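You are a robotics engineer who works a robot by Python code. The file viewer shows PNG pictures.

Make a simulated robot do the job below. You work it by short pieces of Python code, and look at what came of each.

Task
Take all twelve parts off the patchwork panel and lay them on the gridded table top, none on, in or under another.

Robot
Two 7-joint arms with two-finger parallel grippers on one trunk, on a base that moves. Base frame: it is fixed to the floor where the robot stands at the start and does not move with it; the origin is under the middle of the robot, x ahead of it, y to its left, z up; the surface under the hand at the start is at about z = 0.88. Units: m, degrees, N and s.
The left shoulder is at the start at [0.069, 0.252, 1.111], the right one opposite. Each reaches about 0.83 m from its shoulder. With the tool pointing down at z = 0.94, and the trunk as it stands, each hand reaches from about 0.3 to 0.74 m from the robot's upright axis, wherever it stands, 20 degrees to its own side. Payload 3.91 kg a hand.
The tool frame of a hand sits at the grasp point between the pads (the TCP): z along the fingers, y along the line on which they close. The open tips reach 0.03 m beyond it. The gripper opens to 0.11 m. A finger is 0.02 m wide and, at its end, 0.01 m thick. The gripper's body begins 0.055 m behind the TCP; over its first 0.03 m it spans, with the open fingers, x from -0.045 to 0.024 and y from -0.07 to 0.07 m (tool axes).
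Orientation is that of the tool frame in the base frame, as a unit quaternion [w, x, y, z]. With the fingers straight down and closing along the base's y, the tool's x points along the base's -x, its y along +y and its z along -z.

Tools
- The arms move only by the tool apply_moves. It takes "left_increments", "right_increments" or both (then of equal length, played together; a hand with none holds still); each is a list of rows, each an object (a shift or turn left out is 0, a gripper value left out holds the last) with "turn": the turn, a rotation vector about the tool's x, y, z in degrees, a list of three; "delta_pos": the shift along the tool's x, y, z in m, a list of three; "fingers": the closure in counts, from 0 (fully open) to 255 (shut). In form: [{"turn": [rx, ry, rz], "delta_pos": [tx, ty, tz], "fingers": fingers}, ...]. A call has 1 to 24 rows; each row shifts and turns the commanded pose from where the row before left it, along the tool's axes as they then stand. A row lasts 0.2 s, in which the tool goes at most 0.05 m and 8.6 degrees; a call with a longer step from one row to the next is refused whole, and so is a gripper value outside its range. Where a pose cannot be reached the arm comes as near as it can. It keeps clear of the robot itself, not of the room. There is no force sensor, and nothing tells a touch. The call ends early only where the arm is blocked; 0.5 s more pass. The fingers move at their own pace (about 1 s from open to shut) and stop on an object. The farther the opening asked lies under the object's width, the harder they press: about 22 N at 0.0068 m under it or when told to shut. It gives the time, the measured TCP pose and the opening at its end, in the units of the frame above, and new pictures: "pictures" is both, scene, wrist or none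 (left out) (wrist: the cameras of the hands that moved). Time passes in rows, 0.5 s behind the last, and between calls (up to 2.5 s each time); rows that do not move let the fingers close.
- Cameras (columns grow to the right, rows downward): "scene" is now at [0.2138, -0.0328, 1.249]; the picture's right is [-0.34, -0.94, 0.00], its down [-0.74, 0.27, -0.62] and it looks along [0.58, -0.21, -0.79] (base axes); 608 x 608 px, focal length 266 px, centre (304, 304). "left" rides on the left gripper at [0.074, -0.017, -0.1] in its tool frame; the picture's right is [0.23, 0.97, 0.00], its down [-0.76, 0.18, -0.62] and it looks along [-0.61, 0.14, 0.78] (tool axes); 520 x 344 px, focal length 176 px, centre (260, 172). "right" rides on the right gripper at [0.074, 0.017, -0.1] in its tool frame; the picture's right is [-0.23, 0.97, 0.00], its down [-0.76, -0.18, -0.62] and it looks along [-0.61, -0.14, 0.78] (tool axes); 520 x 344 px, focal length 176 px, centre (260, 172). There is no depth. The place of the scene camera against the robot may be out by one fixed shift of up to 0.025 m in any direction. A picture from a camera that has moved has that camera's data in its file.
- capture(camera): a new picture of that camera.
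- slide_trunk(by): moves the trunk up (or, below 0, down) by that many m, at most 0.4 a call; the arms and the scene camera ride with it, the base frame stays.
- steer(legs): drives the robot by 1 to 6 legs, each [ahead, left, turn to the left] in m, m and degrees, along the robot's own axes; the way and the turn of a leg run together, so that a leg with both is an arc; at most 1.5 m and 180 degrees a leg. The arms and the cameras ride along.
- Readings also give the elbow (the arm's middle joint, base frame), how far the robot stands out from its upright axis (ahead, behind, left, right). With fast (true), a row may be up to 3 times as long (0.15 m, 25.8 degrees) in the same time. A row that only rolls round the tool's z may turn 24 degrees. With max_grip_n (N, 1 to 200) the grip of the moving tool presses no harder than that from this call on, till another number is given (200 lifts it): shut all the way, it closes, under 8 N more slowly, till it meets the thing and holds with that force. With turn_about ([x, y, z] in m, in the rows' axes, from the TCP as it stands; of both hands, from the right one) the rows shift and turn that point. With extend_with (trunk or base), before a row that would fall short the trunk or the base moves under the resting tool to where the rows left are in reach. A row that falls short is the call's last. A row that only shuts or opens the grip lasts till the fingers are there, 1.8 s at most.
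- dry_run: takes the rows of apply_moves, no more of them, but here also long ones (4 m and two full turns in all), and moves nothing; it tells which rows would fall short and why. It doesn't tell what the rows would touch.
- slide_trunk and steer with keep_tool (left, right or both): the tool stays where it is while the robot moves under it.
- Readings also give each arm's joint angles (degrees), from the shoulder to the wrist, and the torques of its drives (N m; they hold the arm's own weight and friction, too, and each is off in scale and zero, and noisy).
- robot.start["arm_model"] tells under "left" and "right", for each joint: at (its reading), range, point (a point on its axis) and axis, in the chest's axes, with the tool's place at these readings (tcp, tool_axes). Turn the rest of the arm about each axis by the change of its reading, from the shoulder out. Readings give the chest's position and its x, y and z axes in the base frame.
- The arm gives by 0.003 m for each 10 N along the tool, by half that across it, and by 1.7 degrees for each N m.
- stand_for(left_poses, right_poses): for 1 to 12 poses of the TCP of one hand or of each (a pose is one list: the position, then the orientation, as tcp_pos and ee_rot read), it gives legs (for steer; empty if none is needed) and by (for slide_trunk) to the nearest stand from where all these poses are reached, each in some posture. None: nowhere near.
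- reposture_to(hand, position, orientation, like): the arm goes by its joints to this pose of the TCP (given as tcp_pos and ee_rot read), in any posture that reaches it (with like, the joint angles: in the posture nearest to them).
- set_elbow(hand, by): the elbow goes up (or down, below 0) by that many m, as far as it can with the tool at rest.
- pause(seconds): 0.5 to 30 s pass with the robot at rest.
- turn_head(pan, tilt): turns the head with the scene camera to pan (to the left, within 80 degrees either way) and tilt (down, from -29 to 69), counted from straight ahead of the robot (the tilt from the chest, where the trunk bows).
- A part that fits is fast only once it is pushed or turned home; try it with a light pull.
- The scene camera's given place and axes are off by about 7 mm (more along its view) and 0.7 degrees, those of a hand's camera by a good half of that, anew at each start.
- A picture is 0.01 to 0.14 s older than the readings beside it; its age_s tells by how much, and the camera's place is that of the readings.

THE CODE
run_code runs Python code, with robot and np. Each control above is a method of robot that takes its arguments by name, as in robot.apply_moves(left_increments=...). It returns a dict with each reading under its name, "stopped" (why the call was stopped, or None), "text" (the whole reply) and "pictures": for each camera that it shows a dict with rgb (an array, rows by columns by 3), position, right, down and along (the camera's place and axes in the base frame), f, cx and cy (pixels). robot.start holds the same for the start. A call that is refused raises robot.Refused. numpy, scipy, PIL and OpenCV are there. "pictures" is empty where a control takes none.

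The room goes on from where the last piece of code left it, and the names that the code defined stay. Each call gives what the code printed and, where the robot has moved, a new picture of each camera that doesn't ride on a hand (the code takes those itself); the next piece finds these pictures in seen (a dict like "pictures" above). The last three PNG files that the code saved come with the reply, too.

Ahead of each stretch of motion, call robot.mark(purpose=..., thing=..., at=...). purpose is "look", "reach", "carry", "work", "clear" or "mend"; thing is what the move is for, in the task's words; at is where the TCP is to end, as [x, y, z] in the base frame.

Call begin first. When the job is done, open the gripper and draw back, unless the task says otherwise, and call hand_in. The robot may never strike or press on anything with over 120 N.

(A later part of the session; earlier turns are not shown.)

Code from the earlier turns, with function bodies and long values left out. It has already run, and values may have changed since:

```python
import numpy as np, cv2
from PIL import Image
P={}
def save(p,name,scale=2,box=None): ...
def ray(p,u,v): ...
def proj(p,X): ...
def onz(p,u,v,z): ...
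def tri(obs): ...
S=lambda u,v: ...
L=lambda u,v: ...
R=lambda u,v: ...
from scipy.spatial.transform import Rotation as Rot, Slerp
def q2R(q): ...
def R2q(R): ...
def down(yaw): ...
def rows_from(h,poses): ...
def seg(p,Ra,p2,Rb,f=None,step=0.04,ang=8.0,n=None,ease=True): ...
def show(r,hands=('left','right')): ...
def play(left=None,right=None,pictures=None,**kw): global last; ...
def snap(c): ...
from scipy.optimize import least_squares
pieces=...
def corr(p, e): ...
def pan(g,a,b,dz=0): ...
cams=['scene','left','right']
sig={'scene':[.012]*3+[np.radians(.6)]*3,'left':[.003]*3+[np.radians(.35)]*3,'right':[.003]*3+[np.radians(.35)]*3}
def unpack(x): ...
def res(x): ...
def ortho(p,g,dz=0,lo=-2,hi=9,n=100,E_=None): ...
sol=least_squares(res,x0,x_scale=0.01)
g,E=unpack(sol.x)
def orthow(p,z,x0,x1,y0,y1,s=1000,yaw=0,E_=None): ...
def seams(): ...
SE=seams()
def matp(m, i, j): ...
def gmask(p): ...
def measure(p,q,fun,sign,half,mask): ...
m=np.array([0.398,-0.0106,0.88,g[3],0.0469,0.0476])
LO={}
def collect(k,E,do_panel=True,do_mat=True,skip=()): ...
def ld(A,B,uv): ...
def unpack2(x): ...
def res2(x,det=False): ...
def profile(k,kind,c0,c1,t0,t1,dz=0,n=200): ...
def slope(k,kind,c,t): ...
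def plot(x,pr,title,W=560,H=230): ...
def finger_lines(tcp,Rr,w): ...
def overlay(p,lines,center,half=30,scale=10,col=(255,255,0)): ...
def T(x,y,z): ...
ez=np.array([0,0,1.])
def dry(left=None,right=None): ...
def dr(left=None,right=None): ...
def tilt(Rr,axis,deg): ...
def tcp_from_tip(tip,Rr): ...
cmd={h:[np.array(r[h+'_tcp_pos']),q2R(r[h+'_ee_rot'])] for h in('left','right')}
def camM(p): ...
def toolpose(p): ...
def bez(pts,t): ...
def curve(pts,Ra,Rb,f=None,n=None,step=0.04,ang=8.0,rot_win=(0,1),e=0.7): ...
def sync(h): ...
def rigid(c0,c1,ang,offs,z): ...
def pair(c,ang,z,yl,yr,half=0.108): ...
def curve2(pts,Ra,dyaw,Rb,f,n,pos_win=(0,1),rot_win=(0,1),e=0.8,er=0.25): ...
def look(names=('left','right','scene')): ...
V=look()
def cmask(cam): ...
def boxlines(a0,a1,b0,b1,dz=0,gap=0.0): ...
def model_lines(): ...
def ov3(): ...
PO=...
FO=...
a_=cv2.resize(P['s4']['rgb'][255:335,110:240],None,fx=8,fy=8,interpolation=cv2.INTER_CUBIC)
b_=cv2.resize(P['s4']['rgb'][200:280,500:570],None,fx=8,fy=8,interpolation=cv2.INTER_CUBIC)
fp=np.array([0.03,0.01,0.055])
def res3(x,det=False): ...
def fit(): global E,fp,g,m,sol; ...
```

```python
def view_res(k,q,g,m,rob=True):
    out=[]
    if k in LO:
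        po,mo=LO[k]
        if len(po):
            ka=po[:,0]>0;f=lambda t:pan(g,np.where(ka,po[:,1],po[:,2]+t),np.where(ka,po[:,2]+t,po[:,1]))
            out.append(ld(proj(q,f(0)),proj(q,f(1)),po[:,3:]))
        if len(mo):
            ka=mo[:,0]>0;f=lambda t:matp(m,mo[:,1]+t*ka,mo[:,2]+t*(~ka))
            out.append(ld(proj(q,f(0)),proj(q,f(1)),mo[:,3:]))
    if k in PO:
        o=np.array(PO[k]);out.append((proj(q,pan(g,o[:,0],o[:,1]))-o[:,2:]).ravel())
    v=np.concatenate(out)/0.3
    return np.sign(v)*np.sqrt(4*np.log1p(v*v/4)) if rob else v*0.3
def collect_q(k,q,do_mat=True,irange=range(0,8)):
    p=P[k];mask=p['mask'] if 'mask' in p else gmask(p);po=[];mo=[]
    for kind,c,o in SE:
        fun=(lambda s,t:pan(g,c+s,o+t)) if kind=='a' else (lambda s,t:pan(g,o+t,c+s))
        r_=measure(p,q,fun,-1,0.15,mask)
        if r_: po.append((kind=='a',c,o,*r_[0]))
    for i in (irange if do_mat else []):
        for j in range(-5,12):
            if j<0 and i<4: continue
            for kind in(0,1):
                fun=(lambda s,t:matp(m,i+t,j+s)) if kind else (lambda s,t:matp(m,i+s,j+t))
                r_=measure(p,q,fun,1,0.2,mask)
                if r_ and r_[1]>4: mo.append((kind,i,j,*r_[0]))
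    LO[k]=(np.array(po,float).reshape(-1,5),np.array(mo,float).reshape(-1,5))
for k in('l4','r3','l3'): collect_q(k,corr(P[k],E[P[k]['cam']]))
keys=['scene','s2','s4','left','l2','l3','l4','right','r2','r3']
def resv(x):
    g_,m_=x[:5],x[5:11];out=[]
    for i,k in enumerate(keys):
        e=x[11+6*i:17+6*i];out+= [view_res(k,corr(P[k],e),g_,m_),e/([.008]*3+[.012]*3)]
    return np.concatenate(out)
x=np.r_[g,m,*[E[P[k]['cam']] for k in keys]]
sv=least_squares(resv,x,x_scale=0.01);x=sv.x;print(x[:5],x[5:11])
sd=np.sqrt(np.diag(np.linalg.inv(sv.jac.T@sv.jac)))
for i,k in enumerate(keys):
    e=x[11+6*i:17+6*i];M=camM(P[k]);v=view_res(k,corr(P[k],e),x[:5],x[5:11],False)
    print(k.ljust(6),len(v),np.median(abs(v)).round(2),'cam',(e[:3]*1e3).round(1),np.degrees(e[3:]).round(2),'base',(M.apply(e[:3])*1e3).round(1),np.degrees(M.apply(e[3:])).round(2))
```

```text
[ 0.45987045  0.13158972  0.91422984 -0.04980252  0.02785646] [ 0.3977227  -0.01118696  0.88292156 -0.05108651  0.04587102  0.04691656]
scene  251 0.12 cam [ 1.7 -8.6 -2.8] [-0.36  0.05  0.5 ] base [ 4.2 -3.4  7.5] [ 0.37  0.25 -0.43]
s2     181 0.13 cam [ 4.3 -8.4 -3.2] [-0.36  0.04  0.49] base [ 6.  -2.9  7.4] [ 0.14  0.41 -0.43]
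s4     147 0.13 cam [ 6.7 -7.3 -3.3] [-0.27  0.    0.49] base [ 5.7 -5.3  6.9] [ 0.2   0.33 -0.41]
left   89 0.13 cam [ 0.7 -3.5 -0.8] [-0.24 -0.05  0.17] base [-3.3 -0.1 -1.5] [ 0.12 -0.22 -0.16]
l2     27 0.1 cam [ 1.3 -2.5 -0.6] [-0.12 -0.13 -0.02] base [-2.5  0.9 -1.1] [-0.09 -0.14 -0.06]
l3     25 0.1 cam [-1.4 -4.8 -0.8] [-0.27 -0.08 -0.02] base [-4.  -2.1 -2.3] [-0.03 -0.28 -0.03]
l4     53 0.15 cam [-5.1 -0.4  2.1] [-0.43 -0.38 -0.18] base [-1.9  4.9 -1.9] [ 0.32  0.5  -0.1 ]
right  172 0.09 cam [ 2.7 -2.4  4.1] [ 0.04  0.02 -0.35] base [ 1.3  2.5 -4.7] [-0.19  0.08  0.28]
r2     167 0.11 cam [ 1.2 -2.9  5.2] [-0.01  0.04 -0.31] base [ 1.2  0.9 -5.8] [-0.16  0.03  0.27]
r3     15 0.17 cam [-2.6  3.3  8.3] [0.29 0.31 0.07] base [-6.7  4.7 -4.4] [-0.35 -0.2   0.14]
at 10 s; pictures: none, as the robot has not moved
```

```python
FO=FO[:3]
for k,h,o,pts_ in(('l2','l2',(160,105),[(1,-1,277,148),(1,1,1366,384),(-1,1,1288,522)]),('r2','r2',(160,105),[(1,-1,237,360),(-1,-1,322,510),(1,1,1382,135),(-1,1,1380,320)]),
                  ('s4','l3',(110,255),[(1,1,272,372),(-1,1,340,292),(1,-1,862,548)]),('s4','r2',(500,200),[(1,1,300,463)])):
    for sx,sy,u,v in pts_: FO.append((k,h,sx,sy,u/8+o[0],v/8+o[1],0.6))
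pre=['scene','s2','left','l2','right']
def bshift(q,b):
    q=dict(q);Rz=Rot.from_euler('z',b[2]);q['position']=Rz.apply(q['position'])+[b[0],b[1],0]
    for a in('right','down','along'): q[a]=Rz.apply(q[a])
    return q
def res4(x,det=False):
    g_,m_,E_=unpack2(x);fp_=x[29:32];b=x[32:35];out=[];D={}
    for i,k in enumerate(keys):
        e=x[35+6*i:41+6*i];q=corr(P[k],E_[P[k]['cam']]+e)
        if k in pre: q=bshift(q,b)
        out+=[view_res(k,q,g_,m_),e/([.0004]*3+[.0008]*3)];D[k]=(np.median(abs(view_res(k,q,g_,m_,False))).round(2),(e*1e3).round(1).tolist())
    for i,(k,h,sx,sy,u,v,sd) in enumerate(FO):
        q=corr(P[k],E_[P[k]['cam']]);D[i,k]=(proj(q,P[h]['T']+P[h]['RT'].apply([sx*fp_[1],sy*fp_[2],fp_[0]]))-[u,v]);out.append(D[i,k]/sd);D[i,k]=D[i,k].round(1)
    out+=[(fp_-[0.03,0.01,0.055])/[0.0005,0.0005,0.003],b/[.003,.003,.003]]+[E_[c]/sig[c] for c in cams]
    return D if det else np.concatenate(out)
x=np.r_[sv.x[:11],*[E[c] for c in cams],fp,0,0,0,np.zeros(6*len(keys))]
sol=least_squares(res4,x,x_scale=0.01);g,m,E=unpack2(sol.x);fp=sol.x[29:32]
print('g',g.round(5),np.degrees(g[3]),'m',m.round(5),np.degrees(m[3]),'fp',fp,'b',sol.x[32:35]);print({c:(np.round(E[c][:3]*1000,1),np.round(np.degrees(E[c][3:]),2)) for c in cams})
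for k,v in res4(sol.x,True).items(): print(k,v)
print('sd mm',(np.sqrt(np.diag(np.linalg.inv(sol.jac.T@sol.jac)))[:11]*1000).round(2))
Image.fromarray(ov3()).save('o.png')
```

```text
g [ 0.4627   0.12951  0.91167 -0.05362  0.02795] -3.072477096240536 m [ 0.39973 -0.01177  0.88057 -0.05536  0.046    0.04706] -3.1719689963404654 fp [0.02981616 0.00989308 0.05618336] b [ 0.00067882  0.00188704 -0.00077505]
{'scene': (array([ 6.6, -8.1, -1.4]), array([-0.35,  0.17,  0.67])), 'left': (array([-1.9, -3.3,  2.1]), array([-0.19, -0.29,  0.18])), 'right': (array([-0.3, -1.7,  7.1]), array([ 0.04, -0.13, -0.17]))}
scene (np.float64(0.11), [-1.3, -0.8, 0.6, 0.4, -0.8, -0.1])
s2 (np.float64(0.13), [0.6, 0.4, -0.5, -0.4, 0.7, -0.2])
s4 (np.float64(0.13), [1.0, -0.1, 0.2, 0.6, 0.7, 0.2])
left (np.float64(0.16), [0.0, -0.3, -0.2, 0.6, 0.1, 1.3])
l2 (np.float64(0.11), [0.2, 0.4, -0.1, -0.1, 0.1, -0.4])
l3 (np.float64(0.13), [-0.1, -0.1, 0.2, -0.1, 0.2, -0.1])
l4 (np.float64(0.13), [-0.5, -0.3, 0.3, -0.3, -0.7, -0.6])
right (np.float64(0.09), [-0.5, -0.2, -0.9, 0.3, -0.2, -0.6])
r2 (np.float64(0.11), [-0.1, -0.2, 0.4, -0.1, -0.1, 0.6])
r3 (np.float64(0.27), [-0.4, 0.6, 0.4, -0.3, -0.5, 0.5])
(0, 'l4') [0.2 0.3]
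(1, 'r3') [0.2 0.9]
(2, 's5') [-1.   0.5]
(3, 'l2') [-0.4  0.2]
(4, 'l2') [ 0.5 -0.6]
(5, 'l2') [0.  0.1]
(6, 'r2') [0.8 0.4]
(7, 'r2') [0.7 0.4]
(8, 'r2') [ 0.1 -1.8]
(9, 'r2') [-0.2 -1.4]
(10, 's4') [-0.5  0.6]
(11, 's4') [-0.1 -0.4]
(12, 's4') [-0.2  0.1]
(13, 's4') [0.2 0.5]
sd mm [0.23 0.23 0.63 1.24 0.03 0.31 0.52 0.64 1.04 0.05 0.05]
at 10 s; pictures: o.png
```

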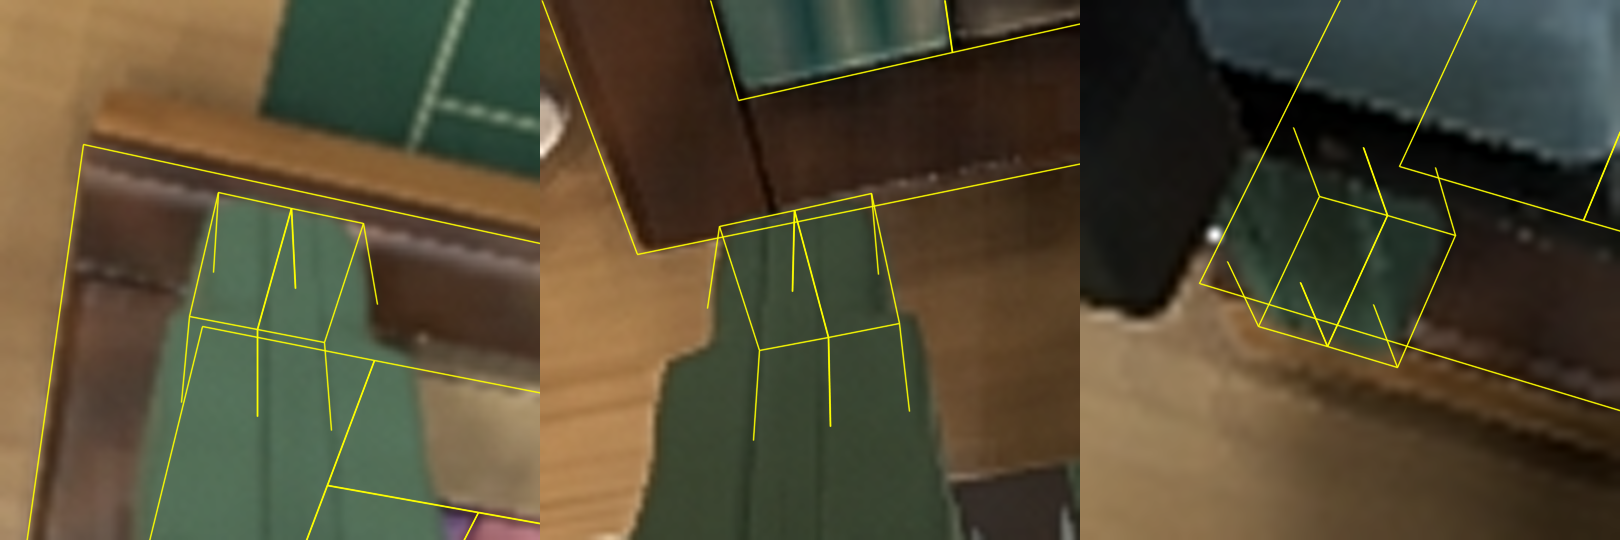

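```python
q=corr(P['l4'],E['left'])
for h_ in(0,0.005,0.006,0.007,0.008): print(h_,((proj(q,pan(g,3.3,7.0 if h_==0 else 7.02,-h_))-[220,110])*6).round(0))
YAW=np.degrees(g[3]);Rd=down(YAW);R180=down(YAW-180);R90=down(YAW-90);ex=T(1,0,0);ey=T(0,1,0)
U=g[4];ZT=g[2];ZR=ZT-0.007;ZM=m[2]
near=pan(g,0.43,0);far=pan(g,0.43,7)
bias={h:V[h]['T']-cmd[h][0] for h in('left','right')}
Lg=far+ex*0.014;Rg=near-ex*0.014
Lg[2]=Rg[2]=ZR+0.002+0.03
print(Lg,Rg,bias)
Lc=Lg-bias['left']*[.5,.5,1];Rc=Rg-bias['right']*[.5,.5,1]
robot.mark(purpose="reach",thing="teal strip",at=Rg.tolist())
r=play(curve2([cmd['left'][0],Lc+ez*0.01,Lc],R180,0,R180,255,3),curve2([cmd['right'][0],Rc+ez*0.01,Rc],R180,0,R180,255,3))
V=look()
def inpanel(X):
    d=np.array(X)-g[:3];return np.array([3.5-d@ey/U,3.5+d@ex/U,(X[2]-ZT)*1000])
def tips(V):
    for h in('left','right'):
        if h in V: print(h,'tip a,b,dz(mm)',inpanel(V[h]['T']+V[h]['RT'].apply([0,0,0.03])).round(3))
tips(V)
def ovs(V,extra=None,half=50,name='o.png',w=None):
    ims=[]
    for h in('left','right'):
        if h in V:
            Ls=finger_lines(V[h]['T'],V[h]['RT'],V[h]['w'])+(model_lines() if extra is None else extra)
            c=V[h]['T']+V[h]['RT'].apply([0,0,.03])
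            ims.append(np.vstack([overlay(V[h],Ls,c,half,600//(2*half)),overlay(V[h],[],c,half,600//(2*half))]))
    Image.fromarray(np.hstack(ims)).save(name)
ovs(V)
```

```text
0 [731. 396.]
0.005 [722. 375.]
0.006 [720. 371.]
0.007 [718. 367.]
0.008 [716. 364.]
[0.57896457 0.20920303 0.9366697 ] [0.35563701 0.22119042 0.9366697 ] {'left': array([-0.00011473, -0.00154114,  0.00044635]), 'right': array([0.00081394, 0.00088301, 0.00123359])}
left [0.5788, 0.2094, 0.9373] err mm [-0.2 -0.6  1.1] rot err [0.3 0.1 0.4] w 0.0002 q [117.8, 21.7, -85.8, 79.1, 88.3, -93.7, -125.3] tau [20.87, 1.34, 7.63, 0.38, -0.09, 0.07, -0.13]
right [0.3568, 0.2196, 0.9369] err mm [ 1.6 -1.1  1.5] rot err [0.1 0.2 0.2] w 0.0 q [141.0, -8.5, -106.5, 97.2, -69.1, 68.8, 101.5] tau [14.55, 4.12, 7.02, -3.66, 0.02, 0.1, -0.1]
t 10.6 stopped None chest [0.0518, 0.1032, 1.1217] base [-0.0008, 0.104, -0.2]
left true-cmd mm [ 0.23 -3.05  1.22] deg [0.06 0.04 0.27] tip [0.5792 0.207  0.9074]
right true-cmd mm [-0.42  0.13  0.4 ] deg [0.11 0.15 0.18] tip [0.3547 0.2209 0.9058]
left tip a,b,dz(mm) [ 0.51   7.515 -4.227]
right tip a,b,dz(mm) [ 0.441 -0.533 -5.835]
at 11 s; pictures: scene, o.png
```

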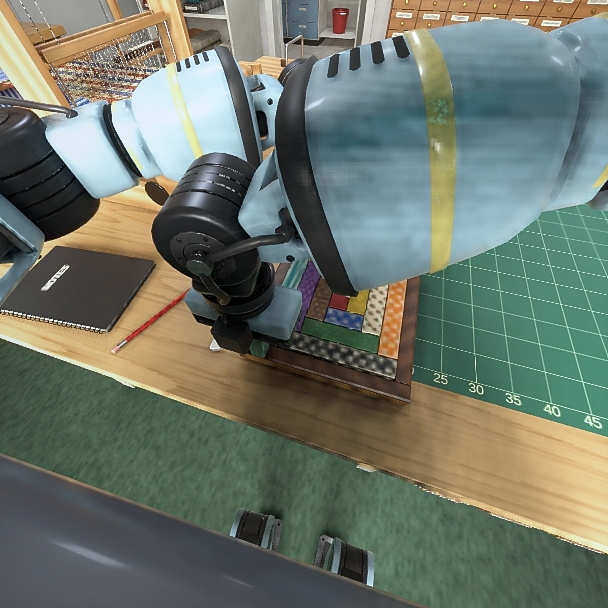

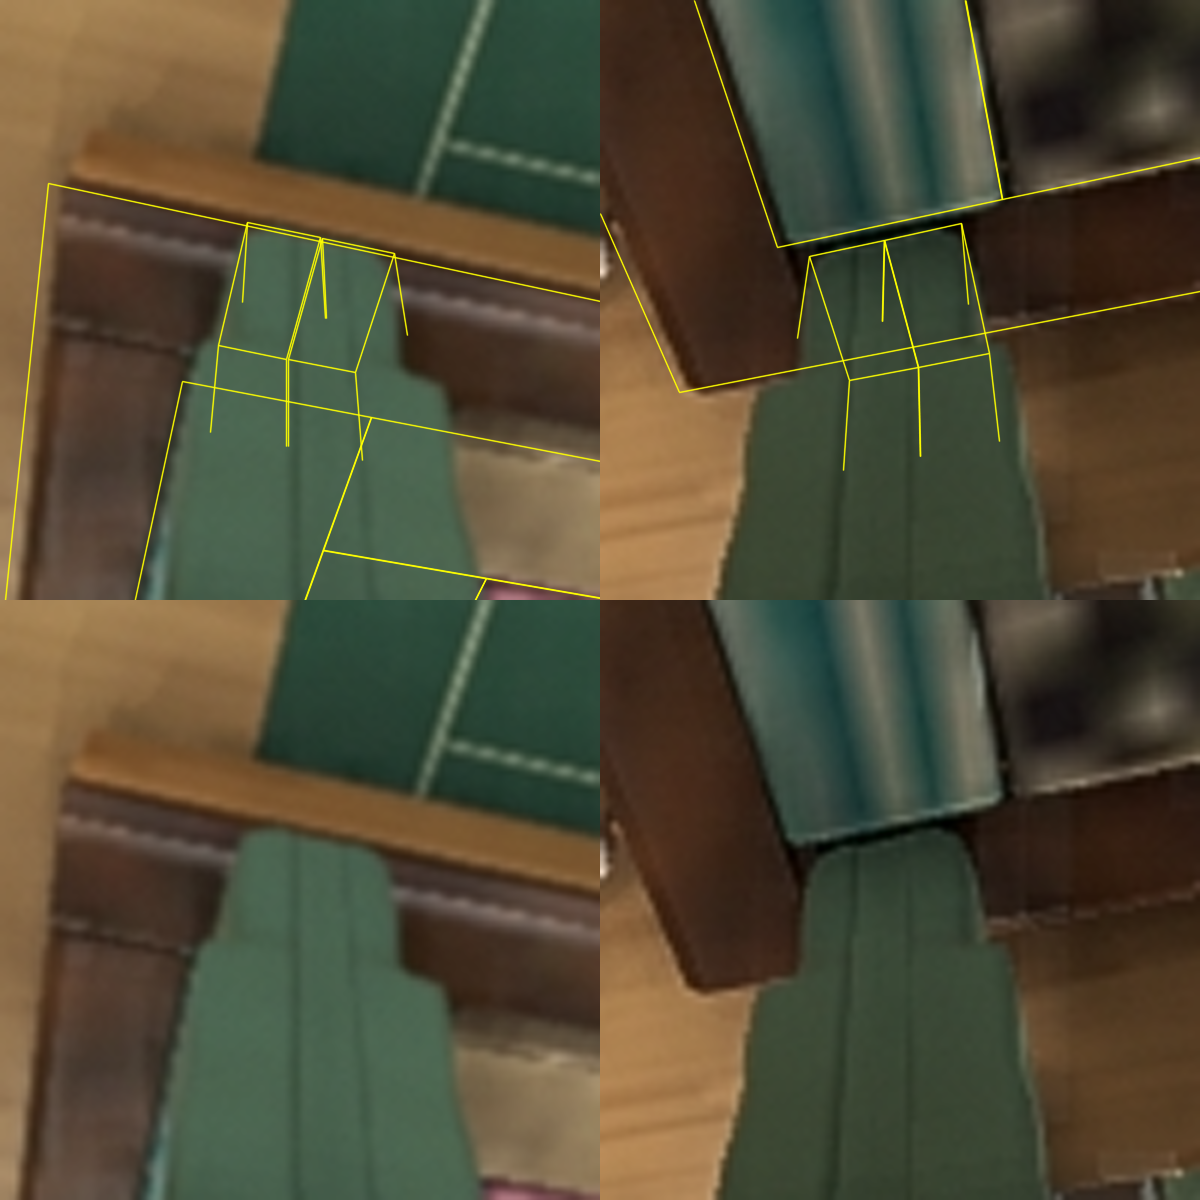

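```python
Ls_=cmd['left'][0]-ex*0.0072-ez*0.0007;Rs_=cmd['right'][0]+ex*0.0075
robot.mark(purpose="reach",thing="teal strip",at=Rs_.tolist())
r=play(curve2([cmd['left'][0],Ls_],R180,0,R180,255,3),curve2([cmd['right'][0],Rs_],R180,0,R180,255,3))
V=look();tips(V);ovs(V)
```

```text
left [0.5747, 0.2091, 0.9367] err mm [ 2.9 -1.3  1.2] rot err [-0.1 -0.5  0.1] w 0.0002 q [117.6, 22.7, -85.7, 81.4, 87.8, -93.2, -124.4] tau [18.63, -0.19, 6.63, 1.98, 1.67, -1.25, -0.1]
right [0.3603, 0.2191, 0.9359] err mm [-2.4 -1.2  0.5] rot err [ 0.1  0.7 -0. ] w 0.0 q [140.6, -8.3, -106.5, 96.5, -68.8, 69.0, 100.7] tau [15.5, 6.91, 5.28, -7.0, -1.75, 0.34, -0.17]
t 11.7 stopped None chest [0.0518, 0.103, 1.1218] base [-0.0008, 0.104, -0.2]
left true-cmd mm [ 3.34 -1.75  1.33] deg [-0.17 -0.61  0.12] tip [0.5755 0.2085 0.9069]
right true-cmd mm [-3.54  1.46  1.01] deg [0.23 0.52 0.17] tip [0.3589 0.2219 0.9064]
left tip a,b,dz(mm) [ 0.461  7.378 -4.816]
right tip a,b,dz(mm) [ 0.397 -0.385 -5.221]
at 12 s; pictures: scene, o.png
```

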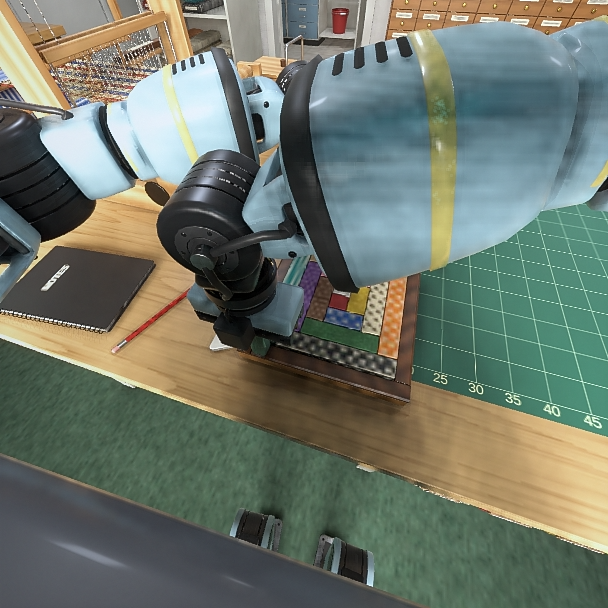

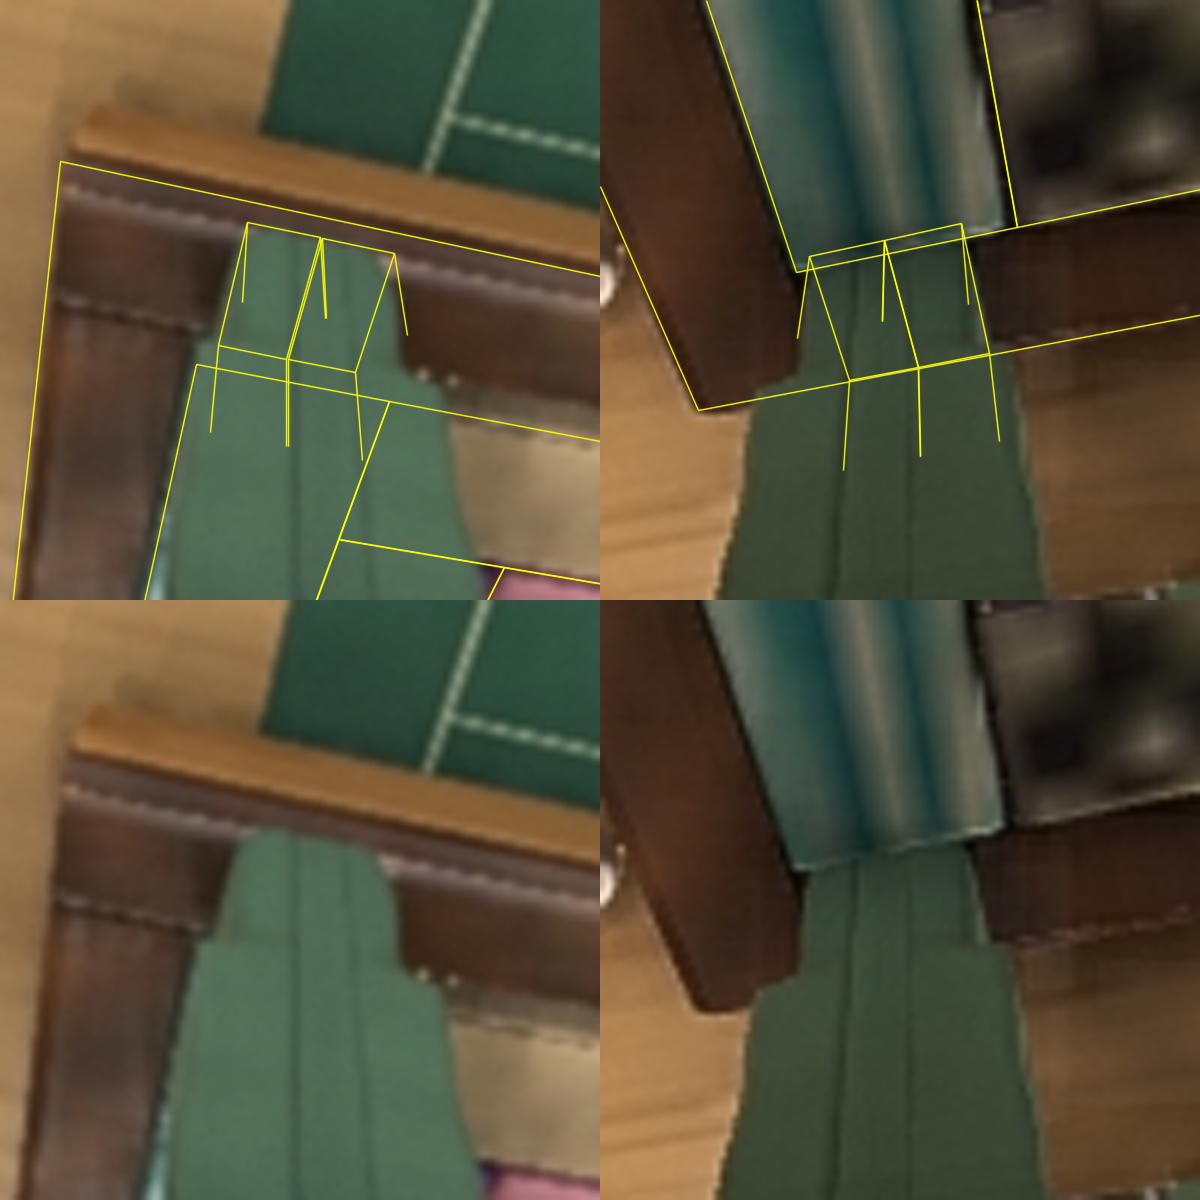

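```python
dL=ez*0.022-ex*0.0004;dR=ez*0.022+ex*0.0004
robot.mark(purpose="carry",thing="teal strip",at=(cmd['right'][0]+dR).tolist())
r=play(curve2([cmd['left'][0],cmd['left'][0]+dL],R180,0,R180,255,5),curve2([cmd['right'][0],cmd['right'][0]+dR],R180,0,R180,255,5))
V=look();tips(V);save(V['left'],'l.png',3,(120,40,460,260));save(V['right'],'r.png',3,(120,0,460,220))
```

```text
left [0.5732, 0.2092, 0.9584] err mm [ 1.8 -1.2  0.9] rot err [-0.1 -0.6  0.1] w 0.0002 q [119.2, 22.6, -84.3, 81.4, 89.0, -95.4, -124.2] tau [19.04, -0.43, 6.59, 2.32, 1.71, -1.17, -0.02]
right [0.3589, 0.22, 0.9583] err mm [-4.2 -0.3  0.9] rot err [ 0.3  0.8 -0. ] w 0.0 q [142.2, -7.5, -104.4, 96.3, -67.0, 71.1, 100.0] tau [16.94, 7.87, 5.58, -6.35, -2.02, 0.5, -0.06]
t 13.1 stopped None chest [0.0519, 0.1031, 1.1217] base [-0.0008, 0.104, -0.2]
left true-cmd mm [ 1.77 -2.64  1.49] deg [-0.2  -0.65 -0.01] tip [0.5735 0.2076 0.929 ]
right true-cmd mm [-2.81  0.87 -0.57] deg [0.26 0.68 0.14] tip [0.36   0.2213 0.9269]
left tip a,b,dz(mm) [ 0.497  7.31  17.341]
right tip a,b,dz(mm) [ 0.417 -0.347 15.201]
at 13 s; pictures: scene, l.png, r.png
```

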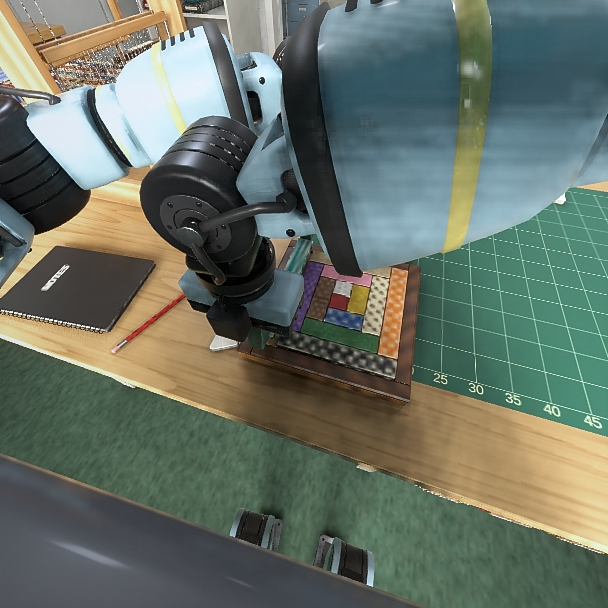

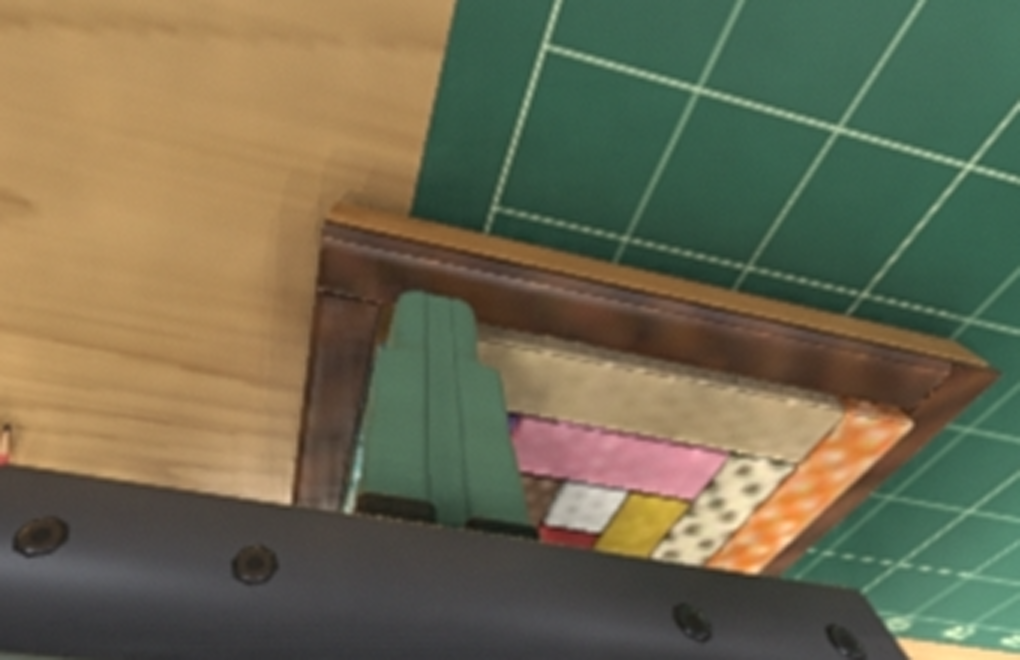

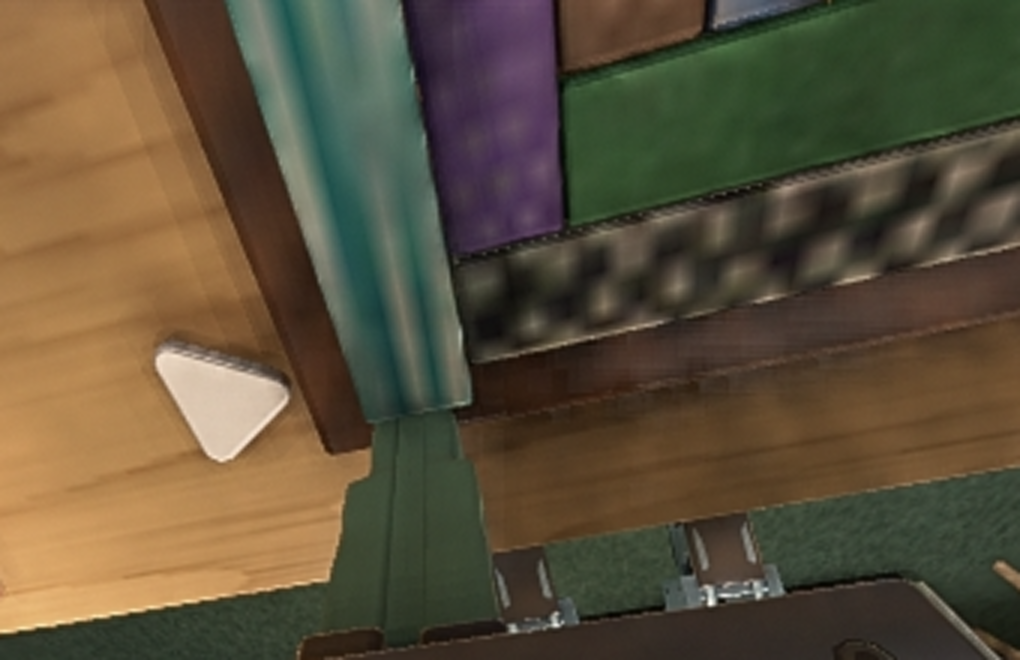

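```python
def carry2(ctrl,ang,n,e=0.7,rot_win=(0,1)):
    c=(cmd['left'][0]+cmd['right'][0])/2
    W=curve2([c]+ctrl,Rot.identity(),ang,Rot.from_euler('z',ang,degrees=True),None,n,e=e,er=e,rot_win=rot_win)
    return [[(p+Rr.apply(cmd[h][0]-c),Rr*cmd[h][1],255) for p,Rr,_ in W] for h in('left','right')]
c=(cmd['left'][0]+cmd['right'][0])/2
c1=T(0.625,0.11,0.94)
Lw,Rw=carry2([c+[0.02,-0.02,0.03],c1+[-0.01,0.01,0.05],c1],90,20,rot_win=(0,0.92))
print(dr(Lw,Rw)['text']);print(np.round([[*l[0],*r_[0]] for l,r_ in zip(Lw,Rw)],3))
```

```text
every row is in reach
[[ 0.574  0.212  0.961  0.366  0.214  0.96 ]
 [ 0.578  0.213  0.964  0.37   0.205  0.964]
 [ 0.584  0.215  0.968  0.376  0.193  0.968]
 [ 0.59   0.217  0.971  0.385  0.178  0.971]
 [ 0.596  0.218  0.974  0.396  0.161  0.974]
 [ 0.603  0.22   0.976  0.409  0.142  0.976]
 [ 0.609  0.221  0.978  0.425  0.123  0.977]
 [ 0.614  0.221  0.979  0.442  0.104  0.979]
 [ 0.618  0.221  0.979  0.461  0.084  0.979]
 [ 0.622  0.22   0.979  0.481  0.066  0.979]
 [ 0.625  0.217  0.978  0.502  0.048  0.978]
 [ 0.627  0.214  0.976  0.523  0.032  0.976]
 [ 0.628  0.209  0.974  0.544  0.018  0.974]
 [ 0.629  0.204  0.971  0.564  0.006  0.971]
 [ 0.63   0.198  0.967  0.582 -0.005  0.967]
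 [ 0.631  0.193  0.962  0.598 -0.013  0.962]
 [ 0.632  0.188  0.956  0.611 -0.02   0.956]
 [ 0.632  0.184  0.95   0.62  -0.024  0.95 ]
 [ 0.634  0.182  0.944  0.624 -0.027  0.944]
 [ 0.635  0.18   0.94   0.625 -0.028  0.94 ]]
at 13 s; pictures: scene
```

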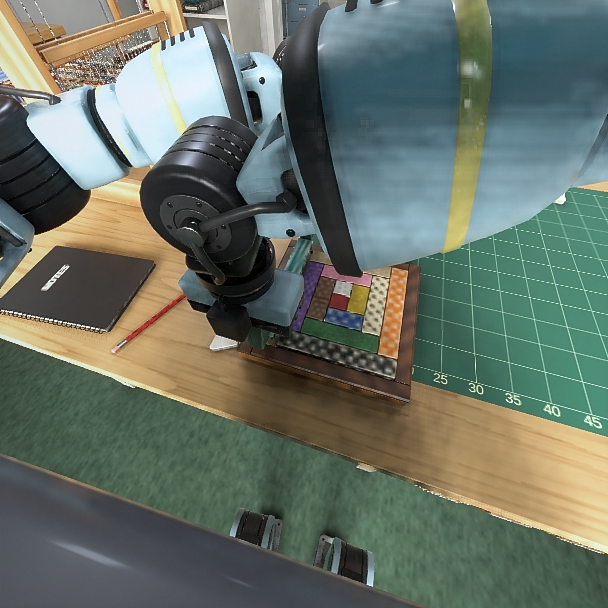

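```python
robot.mark(purpose="carry",thing="teal strip",at=Rw[-1][0].tolist())
r=play(Lw,Rw)
V=look();tips(V);save(V['left'],'l.png',2);save(V['right'],'r.png',2);save(V['scene'],'s.png',5,(225,190,465,410))
```

```text
left [0.6359, 0.1826, 0.9387] err mm [ 0.9  2.1 -1.3] rot err [ 0.6 -0.1  0.3] w 0.0002 q [118.3, 9.7, -85.5, 56.0, 86.7, -93.7, -46.6] tau [22.69, -2.62, 7.16, 2.11, 0.85, 0.83, -0.04]
right [0.6255, -0.0336, 0.9388] err mm [ 0.5 -5.8 -1.2] rot err [-0.2  0.1 -0.5] w 0.0 q [127.3, 19.1, -102.5, 66.1, -78.8, 84.7, -40.9] tau [21.25, -3.96, 8.59, -1.74, 0.81, -0.85, -0.21]
t 17.6 stopped None chest [0.052, 0.1032, 1.1213] base [-0.0008, 0.104, -0.2]
left true-cmd mm [ 1.43  0.7  -2.68] deg [ 0.51 -0.11  0.13] tip [0.6365 0.1815 0.9074]
right true-cmd mm [-1.17 -3.91 -1.08] deg [-0.25  0.17 -0.42] tip [ 0.6238 -0.0319  0.9089]
left tip a,b,dz(mm) [ 1.311  9.608 -4.304]
right tip a,b,dz(mm) [ 8.956  9.564 -2.792]
at 18 s; pictures: scene, l.png, r.png, s.png
```

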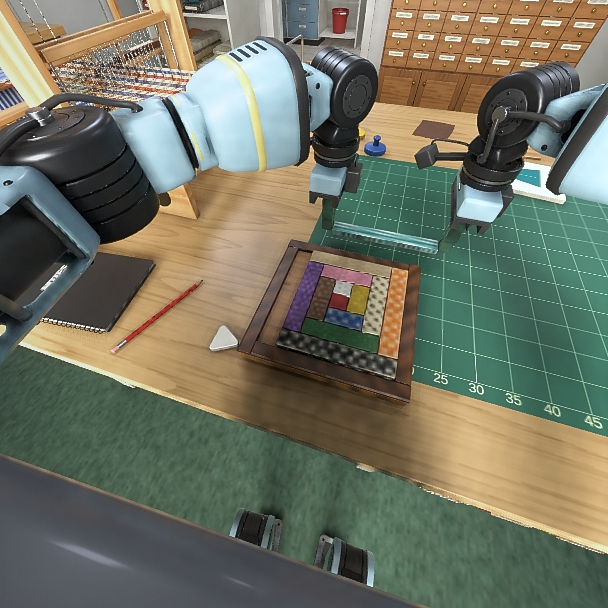

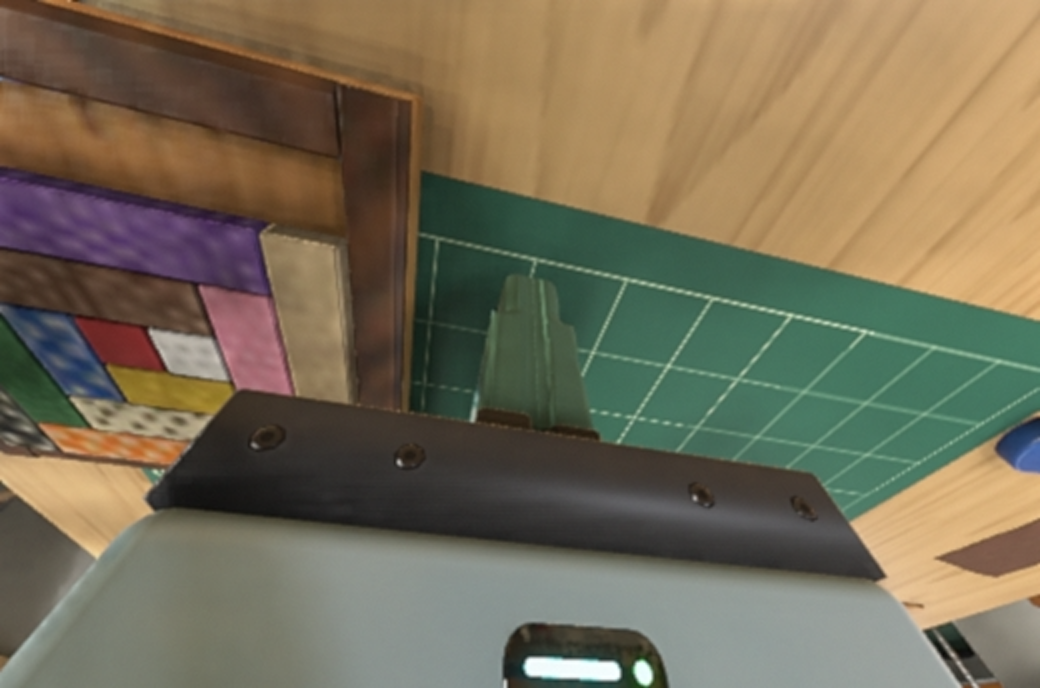

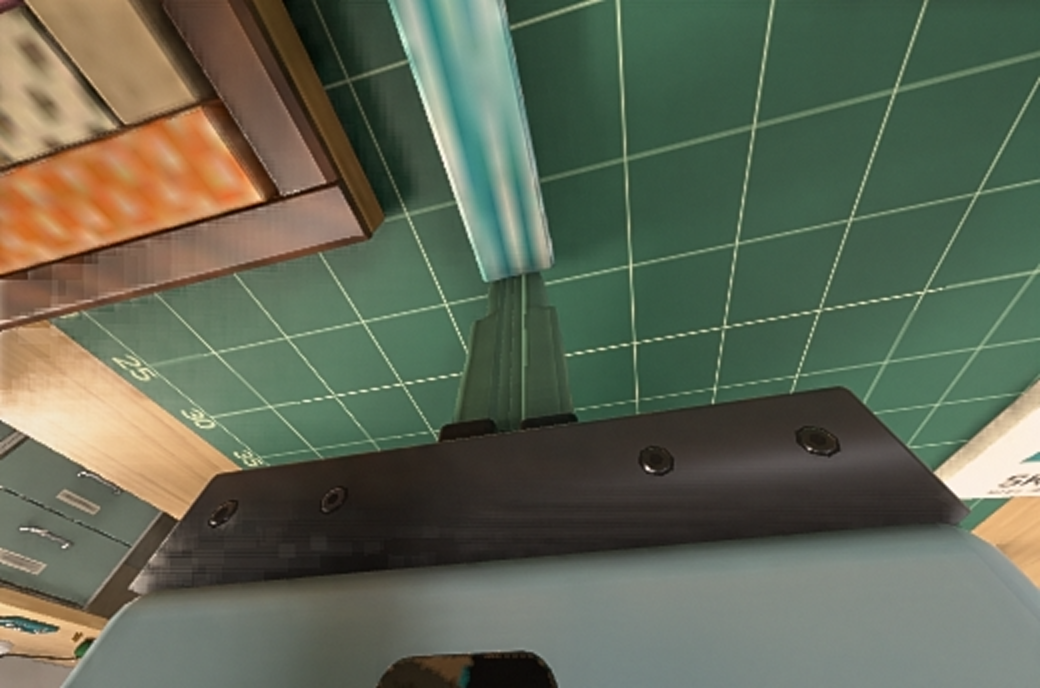

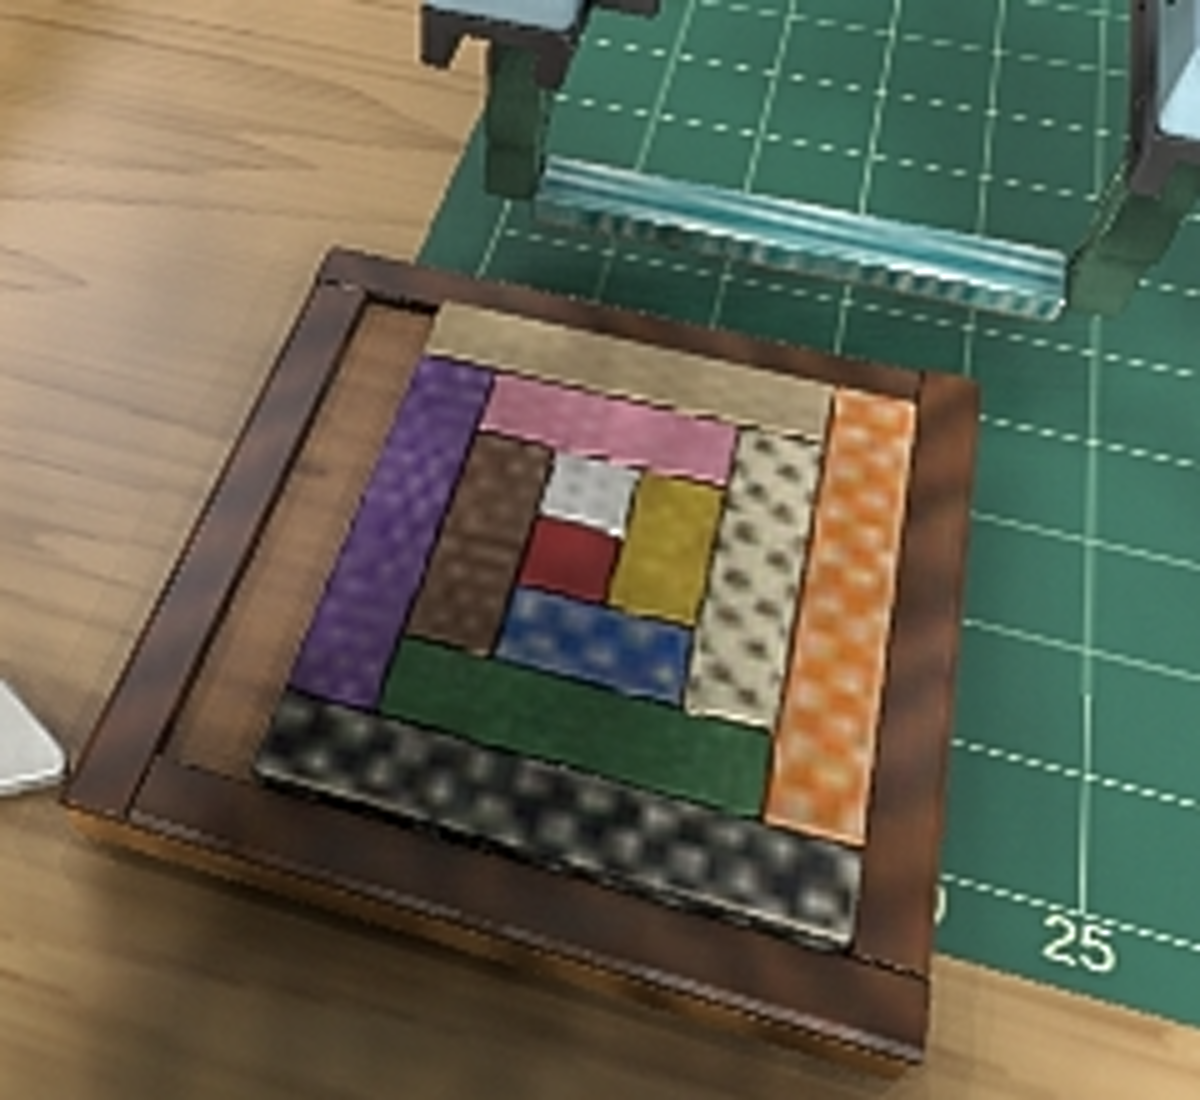

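```python
def line(h,p,n,Rb=None,f=None,start=None,e=0.8):
    p0,R0_=start if start is not None else cmd[h]
    return curve2([p0,p],R0_,0,Rb or R0_,f,n,e=e)
zl=ZM+0.012-0.0053+0.03+0.0003
Ld=cmd['left'][0].copy();Rdn=cmd['right'][0].copy();Ld[2]=Rdn[2]=zl
Lw=line('left',Ld,4,f=255);Rw=line('right',Rdn,4,f=255)
robot.mark(purpose="carry",thing="teal strip",at=Rdn.tolist())
r=play(Lw,Rw)
V=look();save(V['right'],'r.png',2)
# next: plan
zg=ZT-0.006+0.03
Lb=pan(g,1,0.43)+ey*0.0145;Rb=pan(g,7,0.43)-ey*0.0145;Lb[2]=Rb[2]=zg
def leave(h,d,tgt):
    p=cmd[h][0];p1=p+d
    return line(h,p1,2,R90,255)+curve2([p1,p1+ez*0.075,tgt+ez*0.075,tgt+ez*0.008],R90,0,R90,255,12)+line(h,tgt,2,R90,255,start=(tgt+ez*0.008,R90))
Lw=leave('left',ey*0.009,Lb);Rw=leave('right',-ey*0.010,Rb)
print(np.round([[*l[0],*r_[0]] for l,r_ in zip(Lw,Rw)],3))
sh=T(0.675-0.3690,0.11-0.140,0)
print(dr(Lw+[(Lb+ez*.04,R90,255),(Lb+sh+ez*.03,R90,255),(Lb+sh-ez*.02,R90,255)],Rw+[(Rb+ez*.04,R90,255),(Rb+sh+ez*.03,R90,255),(Rb+sh-ez*.02,R90,255)])['text'])
```

```text
left [0.6355, 0.1827, 0.9168] err mm [ 0.5  2.2 -0.8] rot err [ 0.6 -0.1  0.3] w 0.0002 q [116.4, 9.8, -85.8, 56.3, 85.6, -92.1, -46.5] tau [23.48, -3.51, 7.16, 2.28, 0.83, 0.8, -0.05]
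right [0.6272, -0.0334, 0.9175] err mm [ 2.2 -5.6 -0.1] rot err [-0.2  0.1 -0.7] w 0.0 q [125.3, 18.8, -103.0, 65.6, -79.9, 82.8, -41.0] tau [21.35, -3.81, 8.92, -1.42, 0.88, -0.98, -0.06]
t 18.7 stopped None chest [0.0521, 0.1031, 1.1213] base [-0.0008, 0.104, -0.2]
left true-cmd mm [ 0.62  1.28 -0.29] deg [ 0.49 -0.04  0.22] tip [0.6356 0.182  0.8873]
right true-cmd mm [-0.12 -4.45 -0.05] deg [-0.19  0.21 -0.32] tip [ 0.6248 -0.0324  0.8875]
[[ 0.635  0.185  0.918  0.625 -0.033  0.918]
 [ 0.635  0.189  0.918  0.624 -0.038  0.918]
 [ 0.634  0.19   0.927  0.623 -0.037  0.927]
 [ 0.625  0.191  0.943  0.614 -0.035  0.943]
 [ 0.606  0.193  0.958  0.594 -0.031  0.958]
 [ 0.579  0.196  0.97   0.567 -0.024  0.97 ]
 [ 0.547  0.2    0.978  0.536 -0.017  0.978]
 [ 0.513  0.203  0.983  0.502 -0.009  0.983]
 [ 0.479  0.207  0.985  0.468 -0.001  0.985]
 [ 0.446  0.211  0.983  0.435  0.007  0.983]
 [ 0.417  0.214  0.977  0.407  0.014  0.977]
 [ 0.395  0.217  0.967  0.384  0.019  0.967]
 [ 0.383  0.218  0.953  0.373  0.021  0.953]
 [ 0.382  0.218  0.944  0.371  0.022  0.944]
 [ 0.382  0.218  0.94   0.371  0.022  0.94 ]
 [ 0.382  0.218  0.936  0.371  0.022  0.936]]
every row is in reach
at 19 s; pictures: scene, r.png
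```

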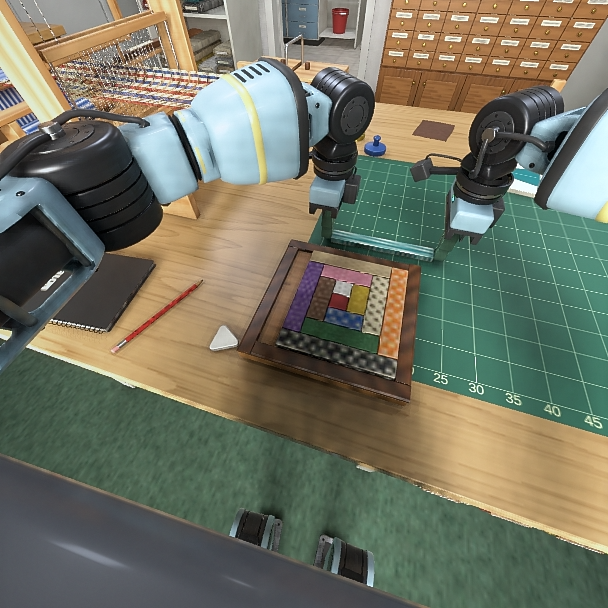

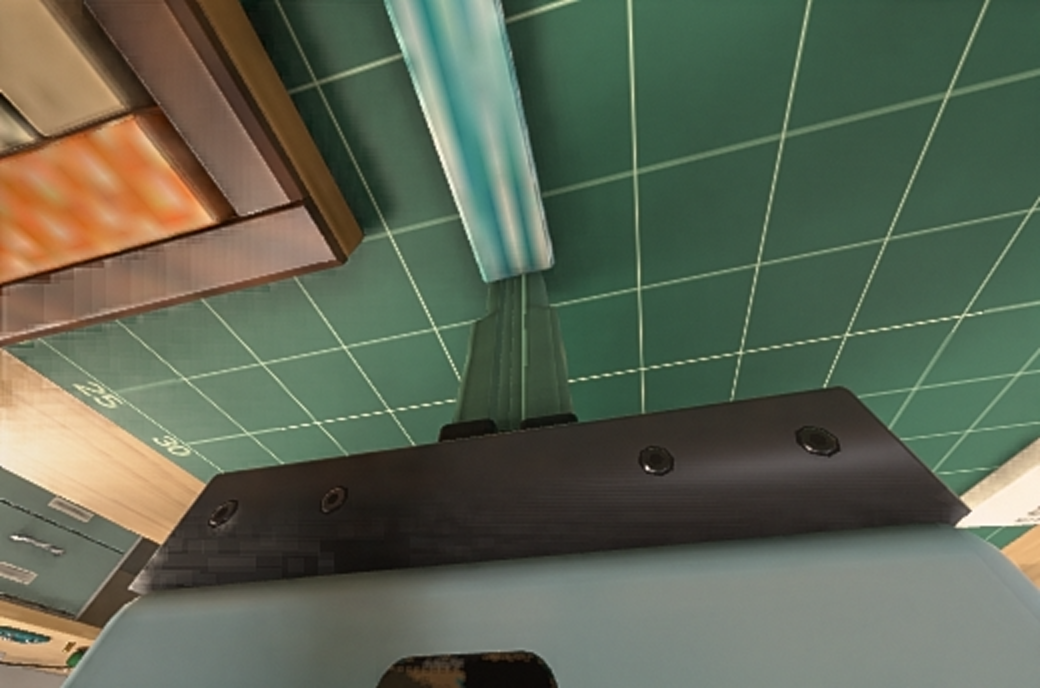

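```python
def rel(h,d):
    p=cmd[h][0];return line(h,p+d,2,R90,255)+curve2([p+d,p+d+ez*0.02,p+d+ez*0.03-ex*0.008],R90,0,R90,255,3)
Lw=rel('left',ey*0.009);Rw=rel('right',-ey*0.010)
robot.mark(purpose="clear",thing="teal strip",at=Rw[-1][0].tolist())
r=play(Lw,Rw)
def goto(h,tgt,n,Rb,f,up=0.03,up2=0.05,dyaw=0,**k):
    p=cmd[h][0];return curve2([p,p+(tgt-p)*0.2*np.array([1,1,0])+ez*up,tgt+ez*up2,tgt+ez*0.009],cmd[h][1],dyaw,Rb,f,n,**k)+line(h,tgt,2,Rb,f,start=(tgt+ez*0.009,Rb),e=0)
Lw=goto('left',Lb,10,R90,255);Rw=goto('right',Rb,10,R90,255)
robot.mark(purpose="reach",thing="black strip",at=Rb.tolist())
r=play(Lw,Rw)
V=look();tips(V);ovs(V)
```

```text
left [0.6268, 0.1893, 0.9464] err mm [-0.7 -0.6 -1.2] rot err [ 0.1 -0.1  0.2] w 0.0002 q [119.1, 12.5, -85.6, 61.0, 88.0, -94.0, -44.5] tau [22.62, 0.36, 6.6, 0.45, -0.05, -0.21, -0.06]
right [0.618, -0.0386, 0.9466] err mm [ 1.5 -1.2 -1. ] rot err [ 0.3 -0.  -0.3] w 0.0 q [127.9, 21.5, -101.8, 69.7, -78.9, 85.0, -39.8] tau [20.99, 0.12, 7.28, -2.43, 0.11, 0.07, -0.07]
t 20.2 stopped None chest [0.0519, 0.1032, 1.1219] base [-0.0008, 0.104, -0.2]
left [0.3813, 0.2157, 0.9355] err mm [-0.2 -2.7 -0.2] rot err [-0.1 -0.1  0.2] w 0.0002 q [115.8, 35.1, -84.9, 126.4, 90.1, -94.2, -1.8] tau [15.76, 0.88, 6.78, -0.27, -0.01, -0.07, -0.1]
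right [0.3703, 0.0221, 0.9367] err mm [-0.7  0.1  1. ] rot err [ 0.3 -0.  -0.3] w 0.0 q [133.8, 28.3, -103.1, 125.5, -82.4, 77.4, 8.2] tau [14.78, -0.49, 7.28, -2.7, 0.08, 0.09, -0.21]
t 23.1 stopped None chest [0.0501, 0.1031, 1.1243] base [-0.0008, 0.104, -0.2]
left true-cmd mm [ 1.12 -3.89 -0.2 ] deg [ 0.14 -0.21 -0.11] tip [0.3828 0.2146 0.9055]
right true-cmd mm [-0.91  1.23  1.59] deg [ 0.36  0.03 -0.27] tip [0.3701 0.0234 0.9073]
left tip a,b,dz(mm) [ 0.615  0.481 -6.196]
right tip a,b,dz(mm) [ 7.47   0.394 -4.414]
at 23 s; pictures: scene, o.png
```

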